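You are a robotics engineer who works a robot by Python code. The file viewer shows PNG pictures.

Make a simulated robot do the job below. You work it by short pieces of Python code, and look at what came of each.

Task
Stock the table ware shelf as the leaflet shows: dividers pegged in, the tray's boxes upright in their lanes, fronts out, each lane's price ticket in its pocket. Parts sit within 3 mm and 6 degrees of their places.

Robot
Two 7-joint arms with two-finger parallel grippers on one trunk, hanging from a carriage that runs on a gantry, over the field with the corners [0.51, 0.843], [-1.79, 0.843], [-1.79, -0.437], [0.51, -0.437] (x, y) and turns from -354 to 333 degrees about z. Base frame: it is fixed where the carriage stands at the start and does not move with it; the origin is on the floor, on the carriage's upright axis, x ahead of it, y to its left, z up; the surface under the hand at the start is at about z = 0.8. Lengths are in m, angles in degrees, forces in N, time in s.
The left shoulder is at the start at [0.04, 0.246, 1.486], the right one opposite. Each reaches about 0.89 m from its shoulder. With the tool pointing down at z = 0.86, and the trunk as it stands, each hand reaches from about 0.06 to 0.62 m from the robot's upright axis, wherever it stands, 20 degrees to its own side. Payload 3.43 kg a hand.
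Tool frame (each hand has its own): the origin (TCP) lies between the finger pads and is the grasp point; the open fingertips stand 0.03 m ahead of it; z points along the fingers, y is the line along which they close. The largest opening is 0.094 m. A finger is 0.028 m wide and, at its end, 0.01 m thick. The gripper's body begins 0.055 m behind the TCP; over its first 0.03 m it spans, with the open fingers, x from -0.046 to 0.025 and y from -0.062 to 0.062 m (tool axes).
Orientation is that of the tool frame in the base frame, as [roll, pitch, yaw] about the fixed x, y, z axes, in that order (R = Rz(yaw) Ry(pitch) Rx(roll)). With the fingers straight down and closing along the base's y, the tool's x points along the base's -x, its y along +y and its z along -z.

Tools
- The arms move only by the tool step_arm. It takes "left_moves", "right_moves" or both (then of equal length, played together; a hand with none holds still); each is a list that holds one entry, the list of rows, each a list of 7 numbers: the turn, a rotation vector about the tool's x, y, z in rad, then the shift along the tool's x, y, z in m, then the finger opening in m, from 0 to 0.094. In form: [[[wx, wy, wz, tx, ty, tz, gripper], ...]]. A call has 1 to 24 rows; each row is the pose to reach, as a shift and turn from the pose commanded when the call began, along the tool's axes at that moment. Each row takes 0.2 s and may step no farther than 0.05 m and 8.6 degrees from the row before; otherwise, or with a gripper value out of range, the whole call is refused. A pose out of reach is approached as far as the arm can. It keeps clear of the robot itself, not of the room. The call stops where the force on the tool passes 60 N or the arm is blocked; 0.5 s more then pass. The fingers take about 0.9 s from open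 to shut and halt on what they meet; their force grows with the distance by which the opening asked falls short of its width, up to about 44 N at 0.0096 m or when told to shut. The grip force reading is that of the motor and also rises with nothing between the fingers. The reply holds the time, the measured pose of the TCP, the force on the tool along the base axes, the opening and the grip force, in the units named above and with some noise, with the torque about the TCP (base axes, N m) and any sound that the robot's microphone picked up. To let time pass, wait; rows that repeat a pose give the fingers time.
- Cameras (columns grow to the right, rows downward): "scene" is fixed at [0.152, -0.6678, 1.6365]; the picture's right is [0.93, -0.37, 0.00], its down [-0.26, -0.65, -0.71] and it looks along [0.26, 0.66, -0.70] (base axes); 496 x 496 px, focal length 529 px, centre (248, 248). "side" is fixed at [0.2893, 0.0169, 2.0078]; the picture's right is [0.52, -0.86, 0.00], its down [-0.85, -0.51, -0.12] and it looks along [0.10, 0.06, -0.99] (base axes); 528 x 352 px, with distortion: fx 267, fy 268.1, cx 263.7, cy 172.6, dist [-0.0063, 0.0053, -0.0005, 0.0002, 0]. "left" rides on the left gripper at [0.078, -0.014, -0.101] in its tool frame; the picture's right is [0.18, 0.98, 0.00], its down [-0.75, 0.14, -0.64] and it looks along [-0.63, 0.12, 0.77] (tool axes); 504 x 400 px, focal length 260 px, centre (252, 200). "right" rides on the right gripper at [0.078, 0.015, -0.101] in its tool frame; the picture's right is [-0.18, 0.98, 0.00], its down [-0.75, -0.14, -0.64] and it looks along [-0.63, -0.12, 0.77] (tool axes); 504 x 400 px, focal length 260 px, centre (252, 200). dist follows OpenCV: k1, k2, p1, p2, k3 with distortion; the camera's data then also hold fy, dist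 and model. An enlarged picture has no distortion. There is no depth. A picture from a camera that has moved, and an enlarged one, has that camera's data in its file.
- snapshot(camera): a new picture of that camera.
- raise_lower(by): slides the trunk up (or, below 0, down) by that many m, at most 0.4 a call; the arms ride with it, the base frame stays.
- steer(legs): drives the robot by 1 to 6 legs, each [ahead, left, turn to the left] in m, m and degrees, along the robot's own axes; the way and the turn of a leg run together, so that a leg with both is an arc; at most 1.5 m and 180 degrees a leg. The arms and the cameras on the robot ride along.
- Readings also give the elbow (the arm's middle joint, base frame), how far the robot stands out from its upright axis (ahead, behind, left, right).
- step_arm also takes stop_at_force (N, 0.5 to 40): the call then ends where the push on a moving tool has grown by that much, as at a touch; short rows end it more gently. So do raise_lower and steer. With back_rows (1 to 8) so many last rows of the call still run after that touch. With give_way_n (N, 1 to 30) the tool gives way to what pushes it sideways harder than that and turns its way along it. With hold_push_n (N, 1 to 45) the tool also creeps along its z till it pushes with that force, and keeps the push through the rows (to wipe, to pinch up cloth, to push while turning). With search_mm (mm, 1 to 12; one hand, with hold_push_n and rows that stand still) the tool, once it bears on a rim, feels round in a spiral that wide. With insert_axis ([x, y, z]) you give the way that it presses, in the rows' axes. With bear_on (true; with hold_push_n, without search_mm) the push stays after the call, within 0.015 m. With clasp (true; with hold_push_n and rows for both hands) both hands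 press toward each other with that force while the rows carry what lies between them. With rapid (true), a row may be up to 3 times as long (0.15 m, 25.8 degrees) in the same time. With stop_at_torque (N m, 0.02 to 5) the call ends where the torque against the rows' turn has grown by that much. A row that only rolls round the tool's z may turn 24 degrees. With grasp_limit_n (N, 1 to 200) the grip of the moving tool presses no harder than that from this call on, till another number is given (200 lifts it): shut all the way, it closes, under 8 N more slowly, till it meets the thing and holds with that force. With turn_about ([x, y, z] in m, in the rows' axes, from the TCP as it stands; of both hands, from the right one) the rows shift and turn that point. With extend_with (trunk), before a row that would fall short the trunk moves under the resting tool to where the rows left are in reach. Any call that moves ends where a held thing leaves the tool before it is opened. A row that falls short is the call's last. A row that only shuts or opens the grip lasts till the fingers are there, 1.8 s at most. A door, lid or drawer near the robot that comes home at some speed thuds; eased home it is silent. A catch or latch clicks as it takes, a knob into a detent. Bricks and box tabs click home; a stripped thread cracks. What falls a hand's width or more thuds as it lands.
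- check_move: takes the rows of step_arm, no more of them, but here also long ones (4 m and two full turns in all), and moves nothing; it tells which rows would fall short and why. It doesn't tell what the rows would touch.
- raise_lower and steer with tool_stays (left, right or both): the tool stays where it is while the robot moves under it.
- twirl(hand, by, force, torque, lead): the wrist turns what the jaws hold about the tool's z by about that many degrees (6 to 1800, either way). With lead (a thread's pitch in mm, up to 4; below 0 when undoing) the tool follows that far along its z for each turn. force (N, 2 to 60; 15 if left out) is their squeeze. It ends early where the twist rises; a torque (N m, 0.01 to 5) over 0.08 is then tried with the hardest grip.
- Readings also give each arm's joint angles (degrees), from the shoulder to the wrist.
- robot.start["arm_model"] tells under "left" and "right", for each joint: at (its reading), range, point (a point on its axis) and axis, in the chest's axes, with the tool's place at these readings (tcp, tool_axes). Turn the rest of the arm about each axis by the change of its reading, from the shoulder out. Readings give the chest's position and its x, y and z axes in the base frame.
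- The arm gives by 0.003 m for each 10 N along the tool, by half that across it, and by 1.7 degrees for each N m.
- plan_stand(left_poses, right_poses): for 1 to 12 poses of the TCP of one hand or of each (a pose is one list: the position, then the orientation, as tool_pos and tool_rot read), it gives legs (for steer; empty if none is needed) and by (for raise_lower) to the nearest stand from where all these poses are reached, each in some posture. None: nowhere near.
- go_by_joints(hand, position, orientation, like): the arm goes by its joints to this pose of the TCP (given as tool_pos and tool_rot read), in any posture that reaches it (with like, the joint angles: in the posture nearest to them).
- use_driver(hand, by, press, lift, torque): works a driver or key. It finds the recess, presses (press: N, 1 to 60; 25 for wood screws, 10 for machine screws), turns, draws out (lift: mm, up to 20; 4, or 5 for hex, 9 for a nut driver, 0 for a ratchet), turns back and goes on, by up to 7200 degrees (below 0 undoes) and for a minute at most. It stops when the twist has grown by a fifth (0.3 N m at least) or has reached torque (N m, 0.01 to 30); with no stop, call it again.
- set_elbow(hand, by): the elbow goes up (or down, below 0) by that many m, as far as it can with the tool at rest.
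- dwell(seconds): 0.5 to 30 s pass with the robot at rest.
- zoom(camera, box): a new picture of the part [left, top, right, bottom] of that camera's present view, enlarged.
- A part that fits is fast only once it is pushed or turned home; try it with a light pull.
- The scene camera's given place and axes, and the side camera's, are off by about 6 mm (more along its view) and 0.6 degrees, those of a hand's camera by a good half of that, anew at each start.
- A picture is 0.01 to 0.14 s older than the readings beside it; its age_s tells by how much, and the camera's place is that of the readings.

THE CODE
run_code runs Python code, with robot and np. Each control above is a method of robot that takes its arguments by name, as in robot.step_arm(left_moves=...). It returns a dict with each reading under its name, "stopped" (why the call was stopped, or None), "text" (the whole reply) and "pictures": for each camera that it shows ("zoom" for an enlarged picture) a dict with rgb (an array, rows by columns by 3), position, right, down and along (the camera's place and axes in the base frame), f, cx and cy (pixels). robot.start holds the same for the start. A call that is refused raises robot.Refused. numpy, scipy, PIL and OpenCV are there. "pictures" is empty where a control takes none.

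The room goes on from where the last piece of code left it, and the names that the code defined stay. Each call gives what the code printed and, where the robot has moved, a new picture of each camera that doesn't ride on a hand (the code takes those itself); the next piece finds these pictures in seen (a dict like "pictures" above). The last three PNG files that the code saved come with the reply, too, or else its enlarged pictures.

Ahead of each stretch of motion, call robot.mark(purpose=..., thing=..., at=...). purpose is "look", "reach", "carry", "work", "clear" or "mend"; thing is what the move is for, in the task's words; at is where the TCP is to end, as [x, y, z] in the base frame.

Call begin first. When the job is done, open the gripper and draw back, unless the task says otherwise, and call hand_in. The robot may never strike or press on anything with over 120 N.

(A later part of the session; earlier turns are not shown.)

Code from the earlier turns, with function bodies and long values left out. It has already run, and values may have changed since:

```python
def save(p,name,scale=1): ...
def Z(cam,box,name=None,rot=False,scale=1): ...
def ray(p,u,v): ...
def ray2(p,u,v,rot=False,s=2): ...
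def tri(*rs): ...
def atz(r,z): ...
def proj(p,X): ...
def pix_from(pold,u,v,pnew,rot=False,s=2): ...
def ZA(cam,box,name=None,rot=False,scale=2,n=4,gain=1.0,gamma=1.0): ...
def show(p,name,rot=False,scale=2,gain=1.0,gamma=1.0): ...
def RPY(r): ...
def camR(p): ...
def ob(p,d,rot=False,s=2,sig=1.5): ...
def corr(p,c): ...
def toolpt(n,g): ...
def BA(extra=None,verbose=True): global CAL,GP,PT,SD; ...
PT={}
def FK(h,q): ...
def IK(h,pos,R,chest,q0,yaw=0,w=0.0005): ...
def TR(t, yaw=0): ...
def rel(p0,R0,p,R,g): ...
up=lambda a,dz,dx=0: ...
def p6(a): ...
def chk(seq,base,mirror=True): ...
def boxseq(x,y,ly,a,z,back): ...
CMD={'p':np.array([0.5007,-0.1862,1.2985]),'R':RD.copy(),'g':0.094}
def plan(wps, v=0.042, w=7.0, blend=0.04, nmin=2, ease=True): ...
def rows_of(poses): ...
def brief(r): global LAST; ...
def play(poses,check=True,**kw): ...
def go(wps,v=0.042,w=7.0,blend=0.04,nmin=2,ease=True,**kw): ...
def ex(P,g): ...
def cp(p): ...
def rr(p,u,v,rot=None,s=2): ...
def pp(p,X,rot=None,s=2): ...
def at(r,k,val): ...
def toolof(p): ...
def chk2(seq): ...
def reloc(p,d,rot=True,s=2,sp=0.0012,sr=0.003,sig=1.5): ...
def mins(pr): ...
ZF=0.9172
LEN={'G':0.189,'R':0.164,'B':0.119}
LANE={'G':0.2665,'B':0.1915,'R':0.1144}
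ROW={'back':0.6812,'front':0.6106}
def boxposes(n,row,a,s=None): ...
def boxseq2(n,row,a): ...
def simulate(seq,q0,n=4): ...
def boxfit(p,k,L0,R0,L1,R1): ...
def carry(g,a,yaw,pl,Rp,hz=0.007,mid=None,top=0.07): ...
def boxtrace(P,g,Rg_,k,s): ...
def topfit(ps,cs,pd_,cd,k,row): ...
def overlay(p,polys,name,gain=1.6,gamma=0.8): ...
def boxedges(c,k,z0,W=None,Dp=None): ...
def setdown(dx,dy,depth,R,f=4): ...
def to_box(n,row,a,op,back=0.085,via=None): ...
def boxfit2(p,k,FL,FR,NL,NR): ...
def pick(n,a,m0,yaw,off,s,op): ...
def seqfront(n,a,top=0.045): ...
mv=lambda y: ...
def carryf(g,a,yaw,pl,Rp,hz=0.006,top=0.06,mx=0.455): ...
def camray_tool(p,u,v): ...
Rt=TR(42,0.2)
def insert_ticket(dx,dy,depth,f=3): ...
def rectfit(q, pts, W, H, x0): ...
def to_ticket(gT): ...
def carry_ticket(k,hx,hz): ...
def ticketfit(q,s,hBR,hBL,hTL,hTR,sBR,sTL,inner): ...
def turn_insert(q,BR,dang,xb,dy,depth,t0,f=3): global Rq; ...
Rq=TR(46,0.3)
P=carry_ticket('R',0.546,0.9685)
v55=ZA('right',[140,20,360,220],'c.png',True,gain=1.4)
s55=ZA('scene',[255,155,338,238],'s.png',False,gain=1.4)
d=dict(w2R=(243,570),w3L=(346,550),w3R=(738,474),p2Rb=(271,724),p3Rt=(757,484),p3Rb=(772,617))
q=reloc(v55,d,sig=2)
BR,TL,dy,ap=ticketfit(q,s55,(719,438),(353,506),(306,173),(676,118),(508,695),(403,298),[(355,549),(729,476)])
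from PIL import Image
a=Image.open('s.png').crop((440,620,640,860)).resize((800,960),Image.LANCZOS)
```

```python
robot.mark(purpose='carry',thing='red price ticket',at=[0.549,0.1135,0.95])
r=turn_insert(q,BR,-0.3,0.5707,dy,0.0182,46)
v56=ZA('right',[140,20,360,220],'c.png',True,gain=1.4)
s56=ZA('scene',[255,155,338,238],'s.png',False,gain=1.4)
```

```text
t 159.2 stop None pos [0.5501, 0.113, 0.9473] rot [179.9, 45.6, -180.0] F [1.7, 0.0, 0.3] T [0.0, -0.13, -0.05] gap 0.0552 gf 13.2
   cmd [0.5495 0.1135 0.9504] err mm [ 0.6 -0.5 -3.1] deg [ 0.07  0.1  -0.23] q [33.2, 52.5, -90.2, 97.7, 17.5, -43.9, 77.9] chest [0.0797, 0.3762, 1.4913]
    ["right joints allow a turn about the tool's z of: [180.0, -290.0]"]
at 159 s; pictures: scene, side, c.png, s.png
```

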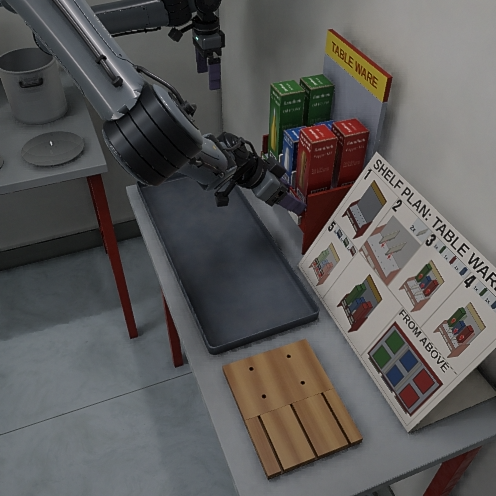

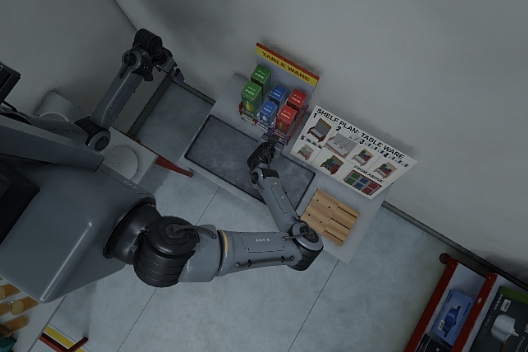

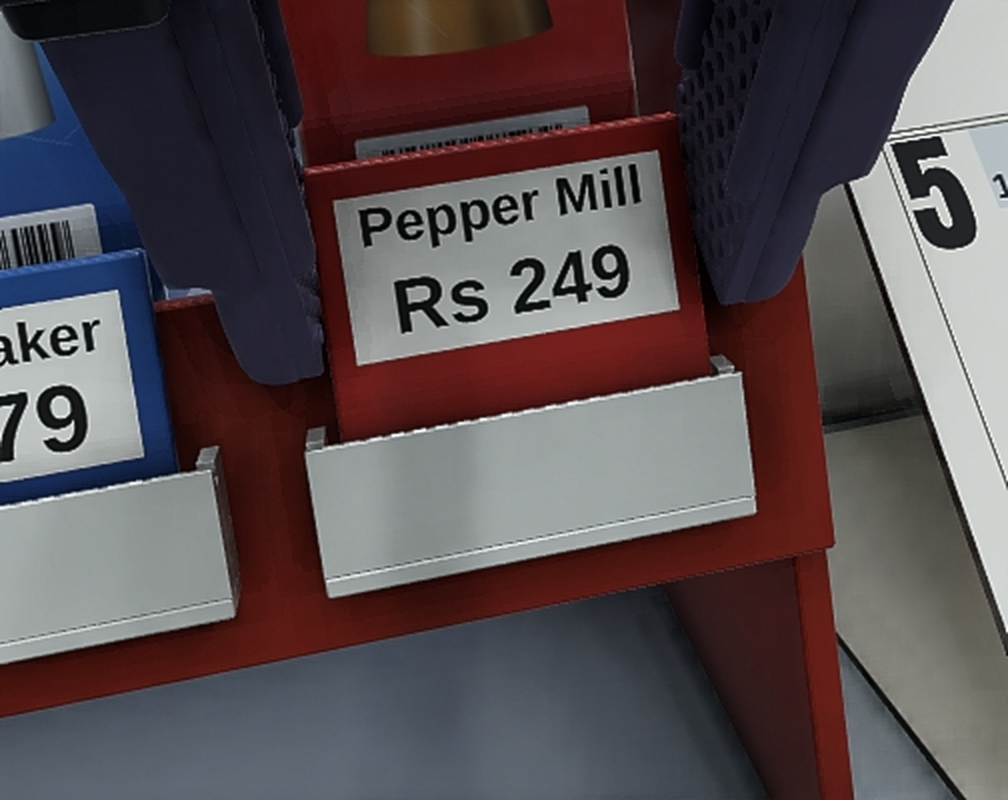

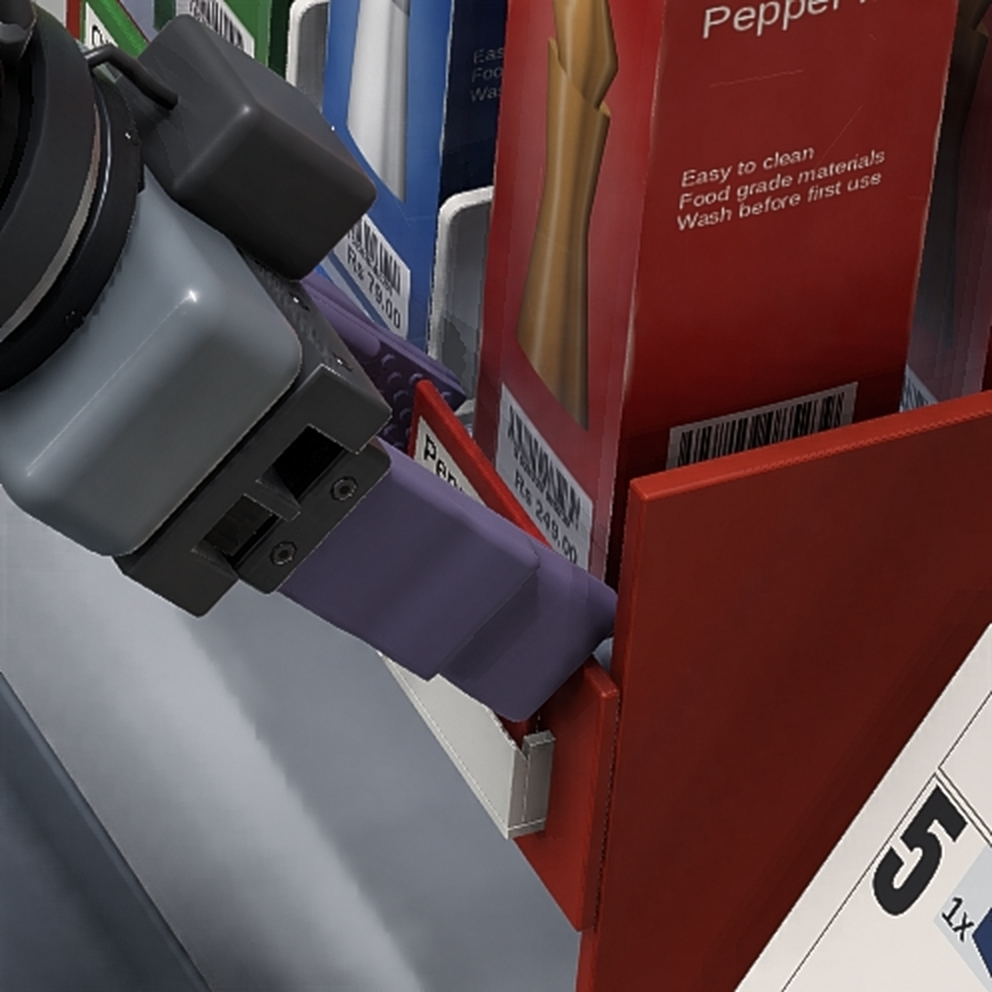

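```python
d=dict(w2R=(208,458),w3L=(315,437),w3R=(722,364),p2Rb=(235,617),p3Rt=(741,372),p3Rb=(756,513))
q=reloc(v56,d,sig=2); tp,tR=q['tool']
TLr,e=tri(ray2(q,306,173,True),rr(s56,417,385)); print('TL',TLr,e,'TR',at(ray2(q,676,118,True),0,TLr[0]))
ap=tp+tR@[-0.0127,0,0.0327]; print('apex',ap,'tip edge z at lip',ap[2]-(ap[0]-0.5742)*np.tan(np.radians(45.7)))
print('right tip outer', at(ray2(q,765,297,True),0,0.5615), 'inner', at(ray2(q,722,302,True),0,0.5615))
print('wall inner', at(ray2(q,797,560,True),0,0.578))
```

```text
reloc shift mm [-2.68 -0.07 -0.71] deg [ 0.06  0.09 -0.05] rms 0.7 | tool [0.5499 0.1138 0.9472] tool-cmd [ 0.4  0.3 -3.2] [ 0.15  0.2  -0.3 ]
TL [0.5705 0.1407 0.9404] [np.float64(0.1), np.float64(0.1)] TR [0.5705 0.0865 0.9401]
apex [0.5822 0.1138 0.9333] tip edge z at lip 0.9251909622262109
right tip outer [0.5615 0.0794 0.9142] inner [0.5615 0.0857 0.9146]
wall inner [0.578  0.0733 0.8643]
at 159 s; pictures: none, as the robot has not moved
```

```python
robot.mark(purpose='clear',thing='red price ticket',at=[0.505,0.114,0.975])
r=play([(CMD['p'].copy(),Rq,0.0595)],check=False)
v57=ZA('right',[140,20,360,220],'c.png',True,gain=1.4)
s57=ZA('scene',[255,155,338,238],'s.png',False,gain=1.4)
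```

```text
t 160.0 stop None pos [0.5499, 0.1146, 0.9473] rot [179.9, 45.6, -180.0] F [-0.5, -0.8, -0.1] T [0.02, -0.01, -0.01] gap 0.0593 gf 0.0
   cmd [0.5495 0.1135 0.9504] err mm [ 0.4  1.1 -3.1] deg [ 0.07  0.1  -0.23] q [33.2, 52.5, -90.3, 97.8, 17.6, -43.9, 77.8] chest [0.0794, 0.3762, 1.4913]
    ['right_mean force: [1.05, -0.29, 0.0]', "right joints allow a turn about the tool's z of: [180.0, -290.0]"]
at 160 s; pictures: scene, side, c.png, s.png
```

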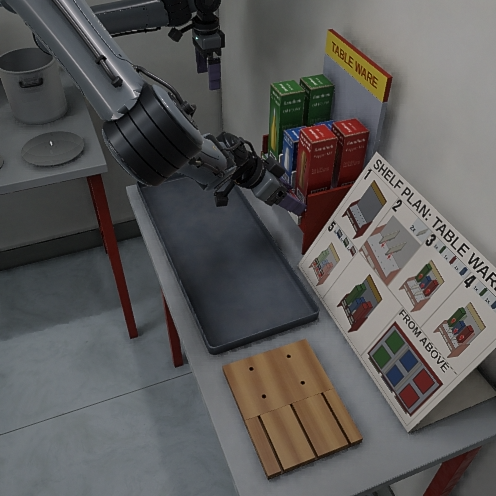

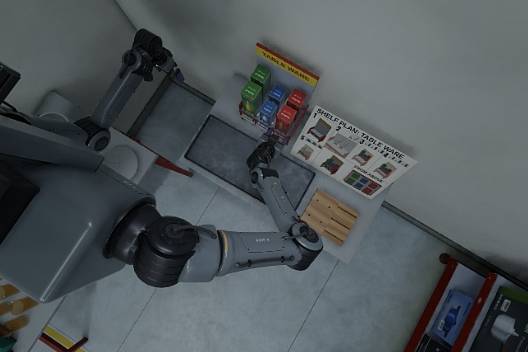

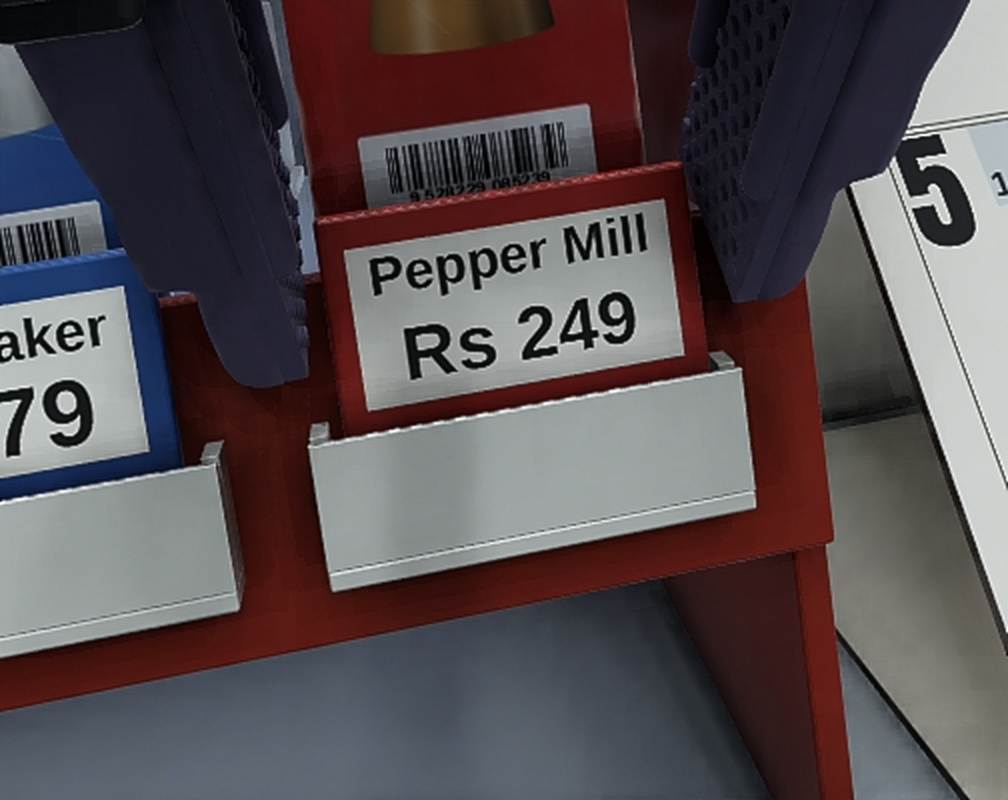

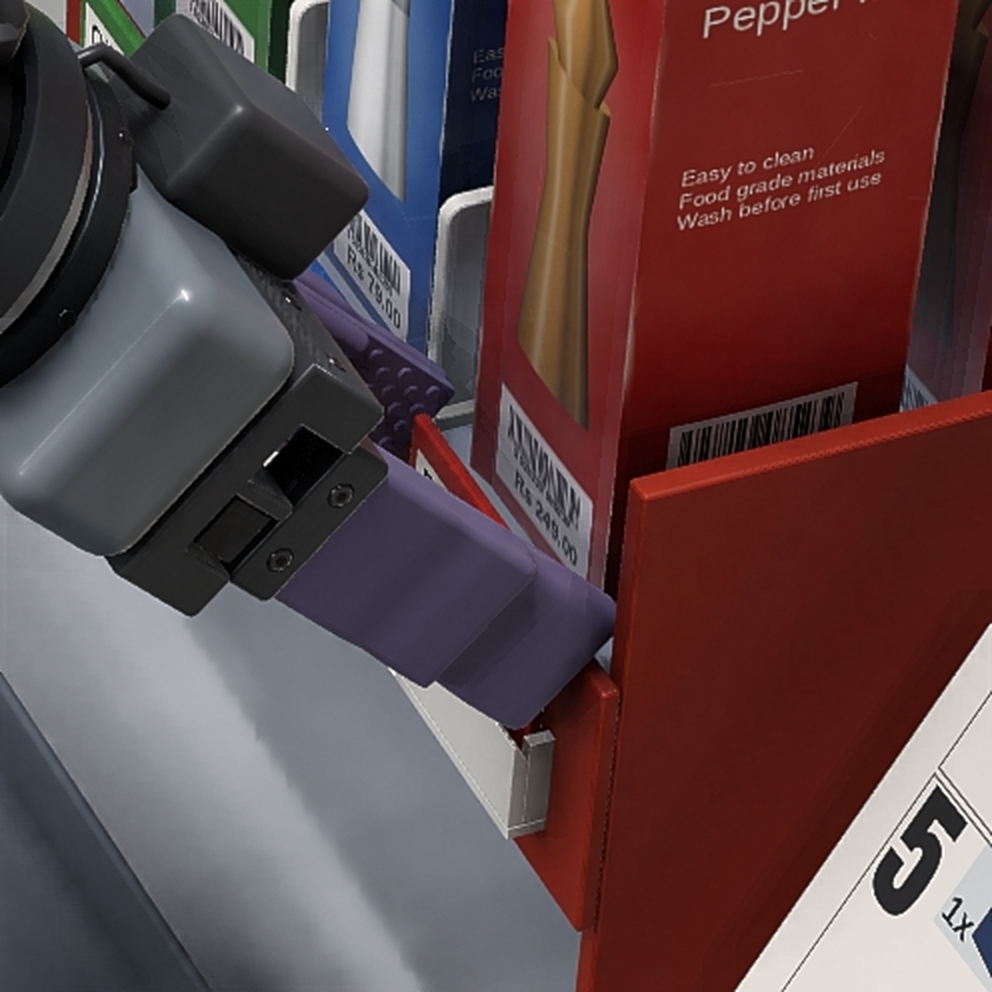

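```python
d=dict(w2R=(211,452),w3L=(318,432),w3R=(722,360),p2Rb=(240,610),p3Rt=(741,368),p3Rb=(756,508))
q=reloc(v57,d,sig=2); tp,tR=q['tool']
TLr,e=tri(ray2(q,317,221,True),rr(s57,416,419)); print('TL',TLr,e,'TR',at(ray2(q,683,166,True),0,TLr[0]))
print('tool y',tp[1],'finger inner faces',tp[1]+0.0593/2,tp[1]-0.0593/2)
print('right tip inner', at(ray2(q,735,300,True),0,0.5615),'left tip inner', at(ray2(q,308,377,True),0,0.5615))
z=ZA('right',[150,130,230,200],'z.png',True,gain=2.2,n=6)
```

```text
reloc shift mm [-0.8   0.57 -1.09] deg [0.07 0.06 0.  ] rms 0.7 | tool [0.5485 0.1142 0.9472] tool-cmd [-1.   0.7 -3.3] [ 0.13  0.23 -0.22]
TL [0.5708 0.1407 0.9328] [np.float64(0.3), np.float64(0.3)] TR [0.5708 0.0863 0.9325]
tool y 0.11418862247339989 finger inner faces 0.1438386224733999 0.0845386224733999
right tip inner [0.5615 0.0838 0.9141] left tip inner [0.5615 0.1445 0.9138]
at 160 s; pictures: z.png
```

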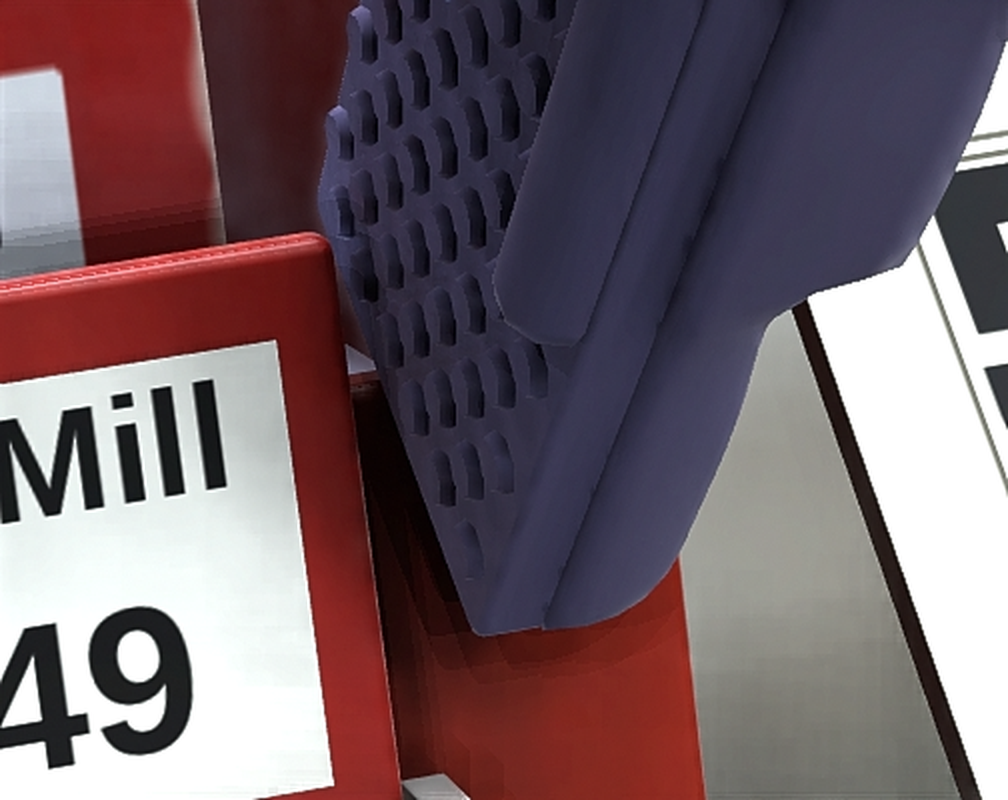

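```python
b=CMD['p'].copy(); u=-Rq[:,2]
end=np.array([0.43,0.125,1.04])
robot.mark(purpose='clear',thing='red price ticket',at=list(end))
P=[(b+u*0.006+[0,-0.0003,0.001],Rq,0.0595),(b+u*0.018+[0,-0.0003,0.002],Rq,0.0595),(b+u*0.036+[0,0,0.002],Rq,0.062)]
a=P[-1][0]
for s,g in [(0.25,0.072),(0.55,0.084),(0.8,0.09),(0.95,0.09),(1,0.09)]:
    P.append((a+(end-a)*s+np.array([0,0,0.010])*4*s*(1-s),Rq,g))
r=play(P)
f1=ZA('right',[0,0,504,400],'c.png',True,gain=1.3)
fs=ZA('scene',[245,68,395,238],'s.png',False,gain=1.4)
fd=ZA('side',[232,60,312,150],'d.png',False,gain=1.6)
```

```text
t 162.0 stop None pos [0.4315, 0.1246, 1.0376] rot [179.8, 45.6, -180.0] F [0.8, -0.4, -0.1] T [-0.01, 0.04, 0.01] gap 0.0902 gf 0.2
   cmd [0.43  0.125 1.04 ] err mm [ 1.5 -0.4 -2.4] deg [ 0.14  0.1  -0.16] q [29.1, 64.3, -100.5, 126.5, 47.7, -54.0, 53.5] chest [0.0788, 0.3756, 1.4906]
    ["right joints allow a turn about the tool's z of: [120.0, -240.0]"]
at 162 s; pictures: scene, side, c.png, s.png, d.png
```

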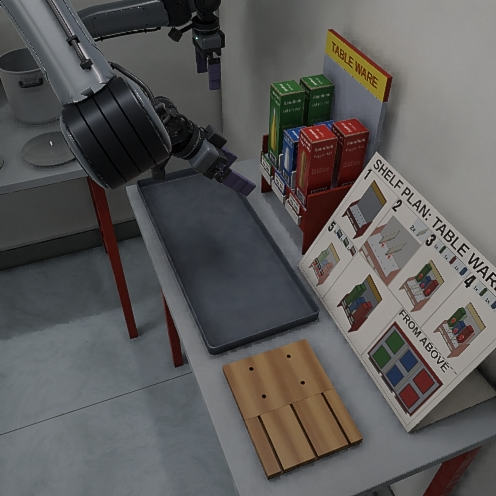

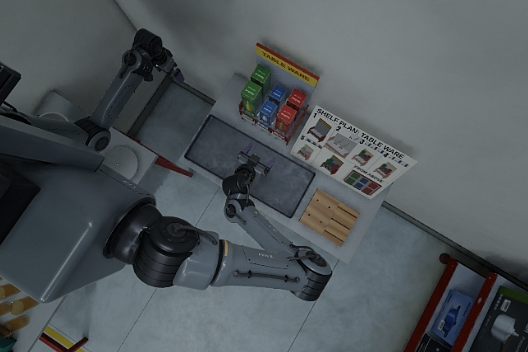

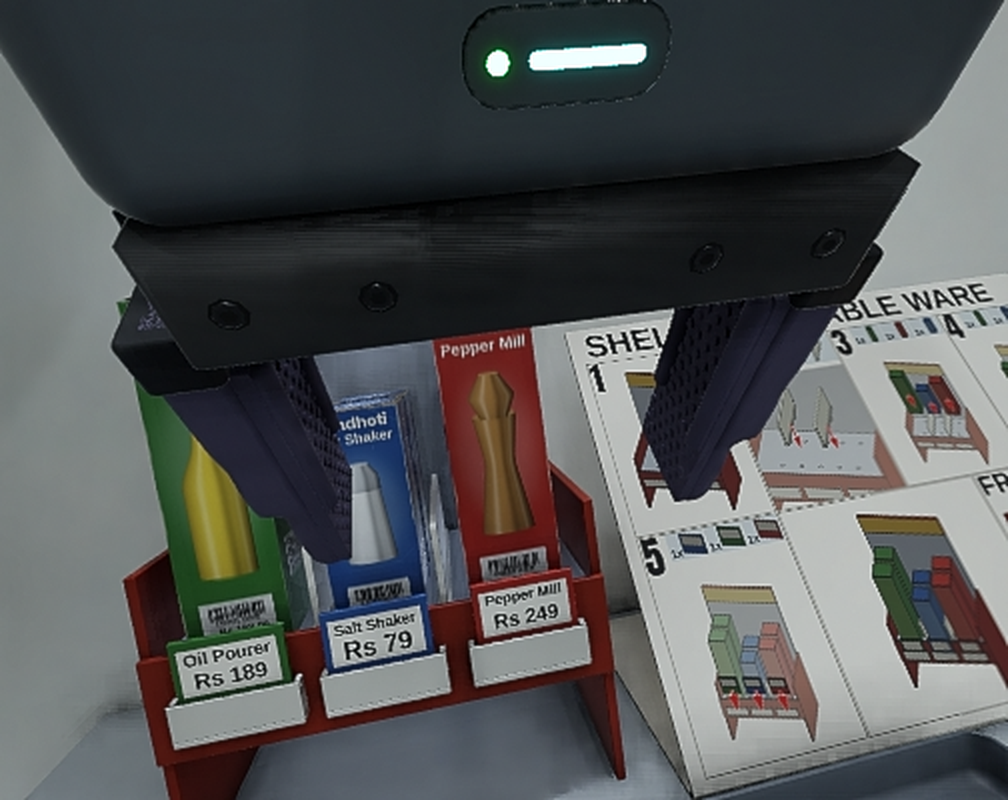

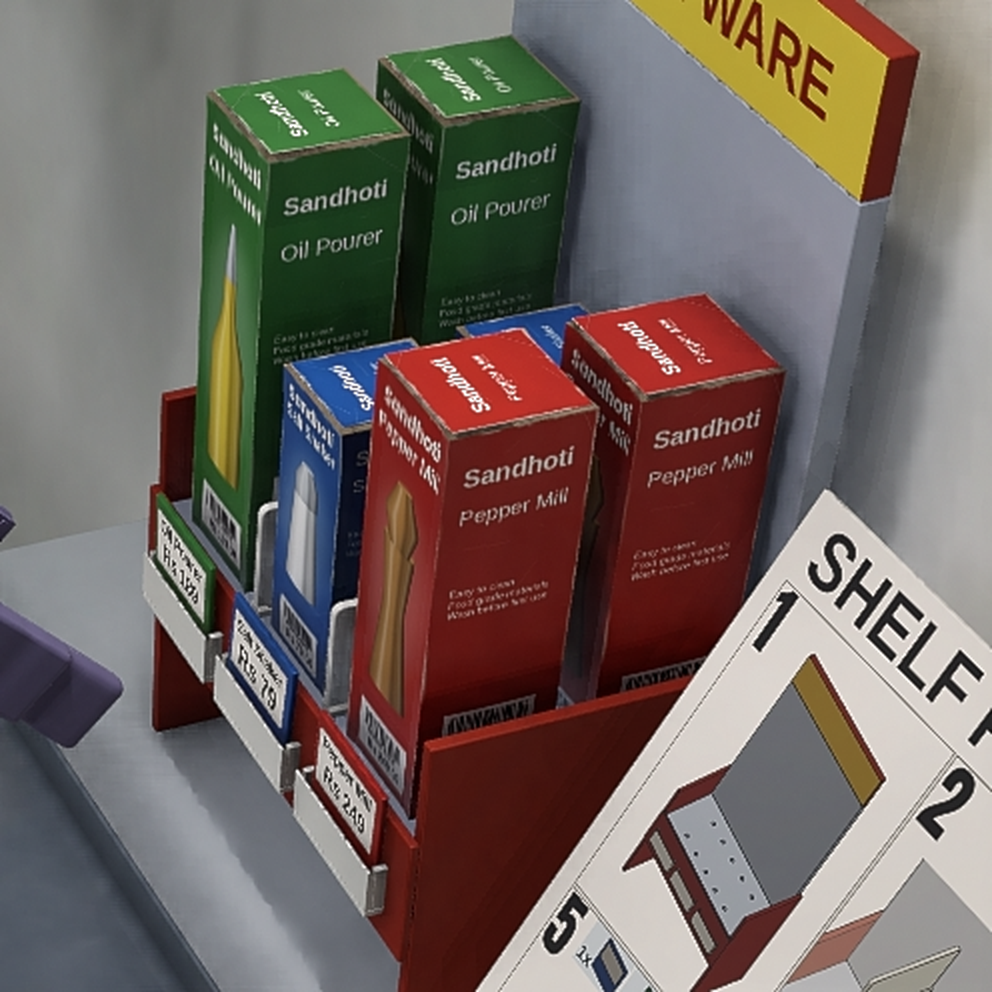

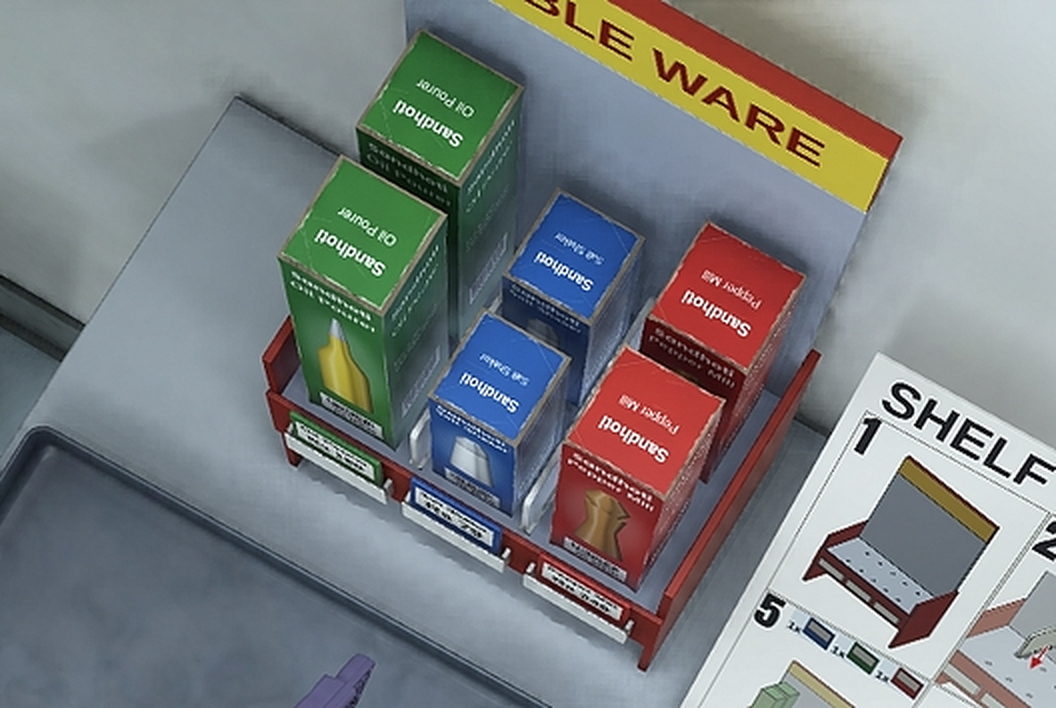

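```python
for k,row,cs,cd in [('G',0,[(206,92),(272,158),(411,135),(344,69)],[(279,256),(383,312),(447,213),(342,155)]),
                    ('G',1,[(378,58),(441,123),(581,99),(514,35)],[(357,129),(460,186),(523,87),(421,30)]),
                    ('R',0,[(377,357),(449,437),(599,407),(524,328)],[(565,442),(666,498),(725,402),(625,346)]),
                    ('R',1,[(566,322),(640,399),(786,371),(708,294)],[(649,315),(748,370),(806,276),(708,222)])]:
    X=np.array([tri(rr(fs,*a),rr(fd,*b))[0] for a,b in zip(cs,cd)])
    c=X.mean(0); v=(X[3]+X[2]-X[0]-X[1])
    print(k,row,c.round(4),'yaw',np.degrees(np.arctan2(v[1],v[0])).round(1),'lane',LANE[k],'rows',ROW)
t1=ZA('scene',[245,140,328,223],'s.png',False,gain=1.4)
t2=ZA('right',[190,0,440,140],'c.png',True,gain=1.3)
```

```text
G 0 [0.6121 0.2655 1.1047] yaw 0.6 lane 0.2665 rows {'back': 0.6812, 'front': 0.6106}
G 1 [0.6812 0.2664 1.1053] yaw 0.0 lane 0.2665 rows {'back': 0.6812, 'front': 0.6106}
R 0 [0.611  0.1149 1.0802] yaw -0.4 lane 0.1144 rows {'back': 0.6812, 'front': 0.6106}
R 1 [0.6824 0.1132 1.0795] yaw -0.8 lane 0.1144 rows {'back': 0.6812, 'front': 0.6106}
at 162 s; pictures: s.png, c.png
```

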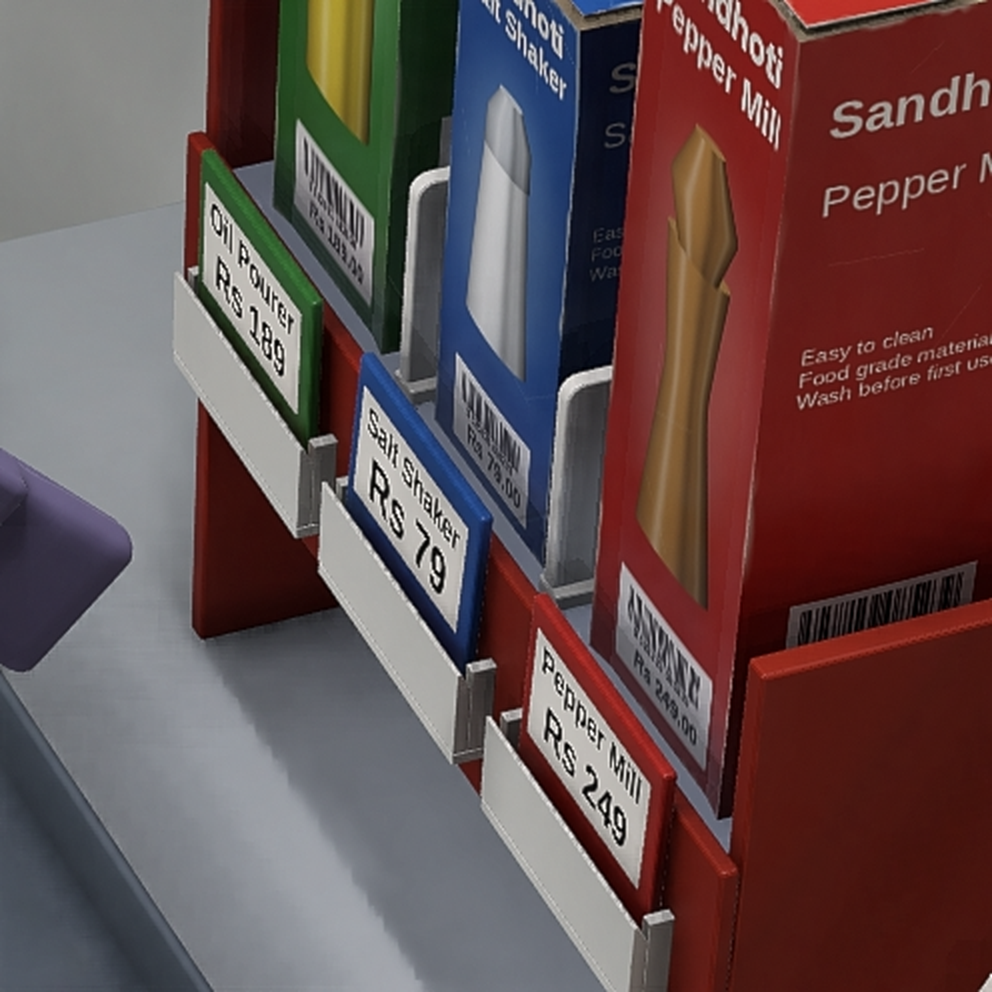

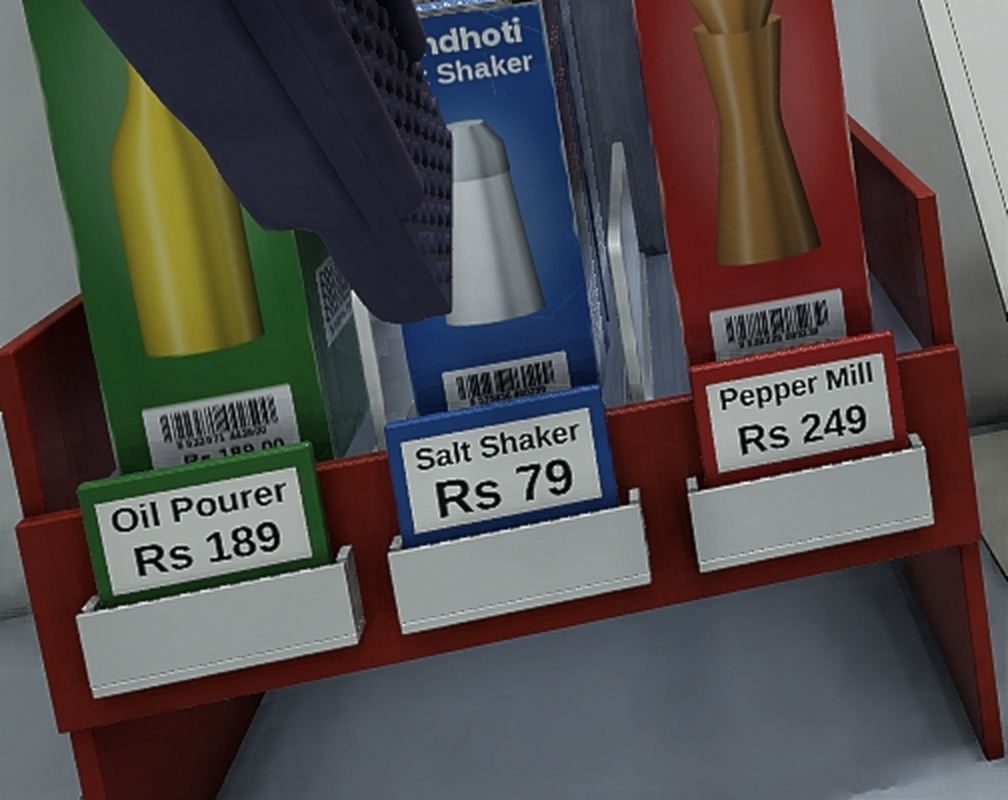

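```python
d=dict(p1Lt=(78,614),p1Rt=(343,561),p1Rb=(355,643),p2Lt=(389,551),p2Rb=(650,581),p3Rt=(925,446),p3Rb=(933,523),w3L=(693,485),w2R=(634,497))
q=reloc(t2,d,sig=2)
for k,hl,hr,sl,sr,yc in [('G',(78,488),(310,445),(202,152),(314,303),0.2662),('B',(386,427),(599,389),(362,356),(482,522),0.1914),('R',(691,370),(892,335),(536,598),(665,780),0.1147)]:
    L,e=tri(ray2(q,*hl,True),rr(t1,*sl)); R_,e2=tri(ray2(q,*hr,True),rr(t1,*sr))
    c=(L+R_)/2
    print(k,L.round(4),R_.round(4),'dy mm',round((c[1]-yc)*1000,1),'lean range',np.degrees(np.arctan2(c[0]-np.array([0.5687,0.5706]),0.049)).round(1))
for cs,cd in [([(285,366),(343,429)],[(431,397),(515,445)])]:
    X=np.array([tri(rr(fs,*a),rr(fd,*b))[0] for a,b in zip(cs,cd)]); print(X)
for cd in [[(431,397),(515,445),(572,358),(487,310)],[(503,273),(590,321),(645,237),(558,190)]]:
    print(np.mean([at(rr(fd,*b),2,ZF+LEN['B']) for b in cd],0))
```

```text
reloc shift mm [-2.02  0.4  -0.52] deg [-0.02  0.13  0.11] rms 0.8 | tool [0.4301 0.125  1.0375] tool-cmd [ 0.1 -0.  -2.5] [ 0.04  0.28 -0.09]
G [0.5686 0.2936 0.9326] [0.569  0.2385 0.9326] dy mm -0.1 lean range [ 0.1 -2.1]
B [0.571  0.2201 0.9325] [0.5715 0.1657 0.9318] dy mm 1.5 lean range [3.  0.8]
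R [0.5713 0.1412 0.9323] [0.5712 0.0865 0.9318] dy mm -0.9 lean range [3.  0.8]
[[0.5839 0.2138 1.0351]
 [0.5846 0.1668 1.0363]]
[0.6099 0.1901 1.0347]
[0.6807 0.1916 1.0347]
at 162 s; pictures: none, as the robot has not moved
```

Request:
hand_in()

```text
Handed in.
```

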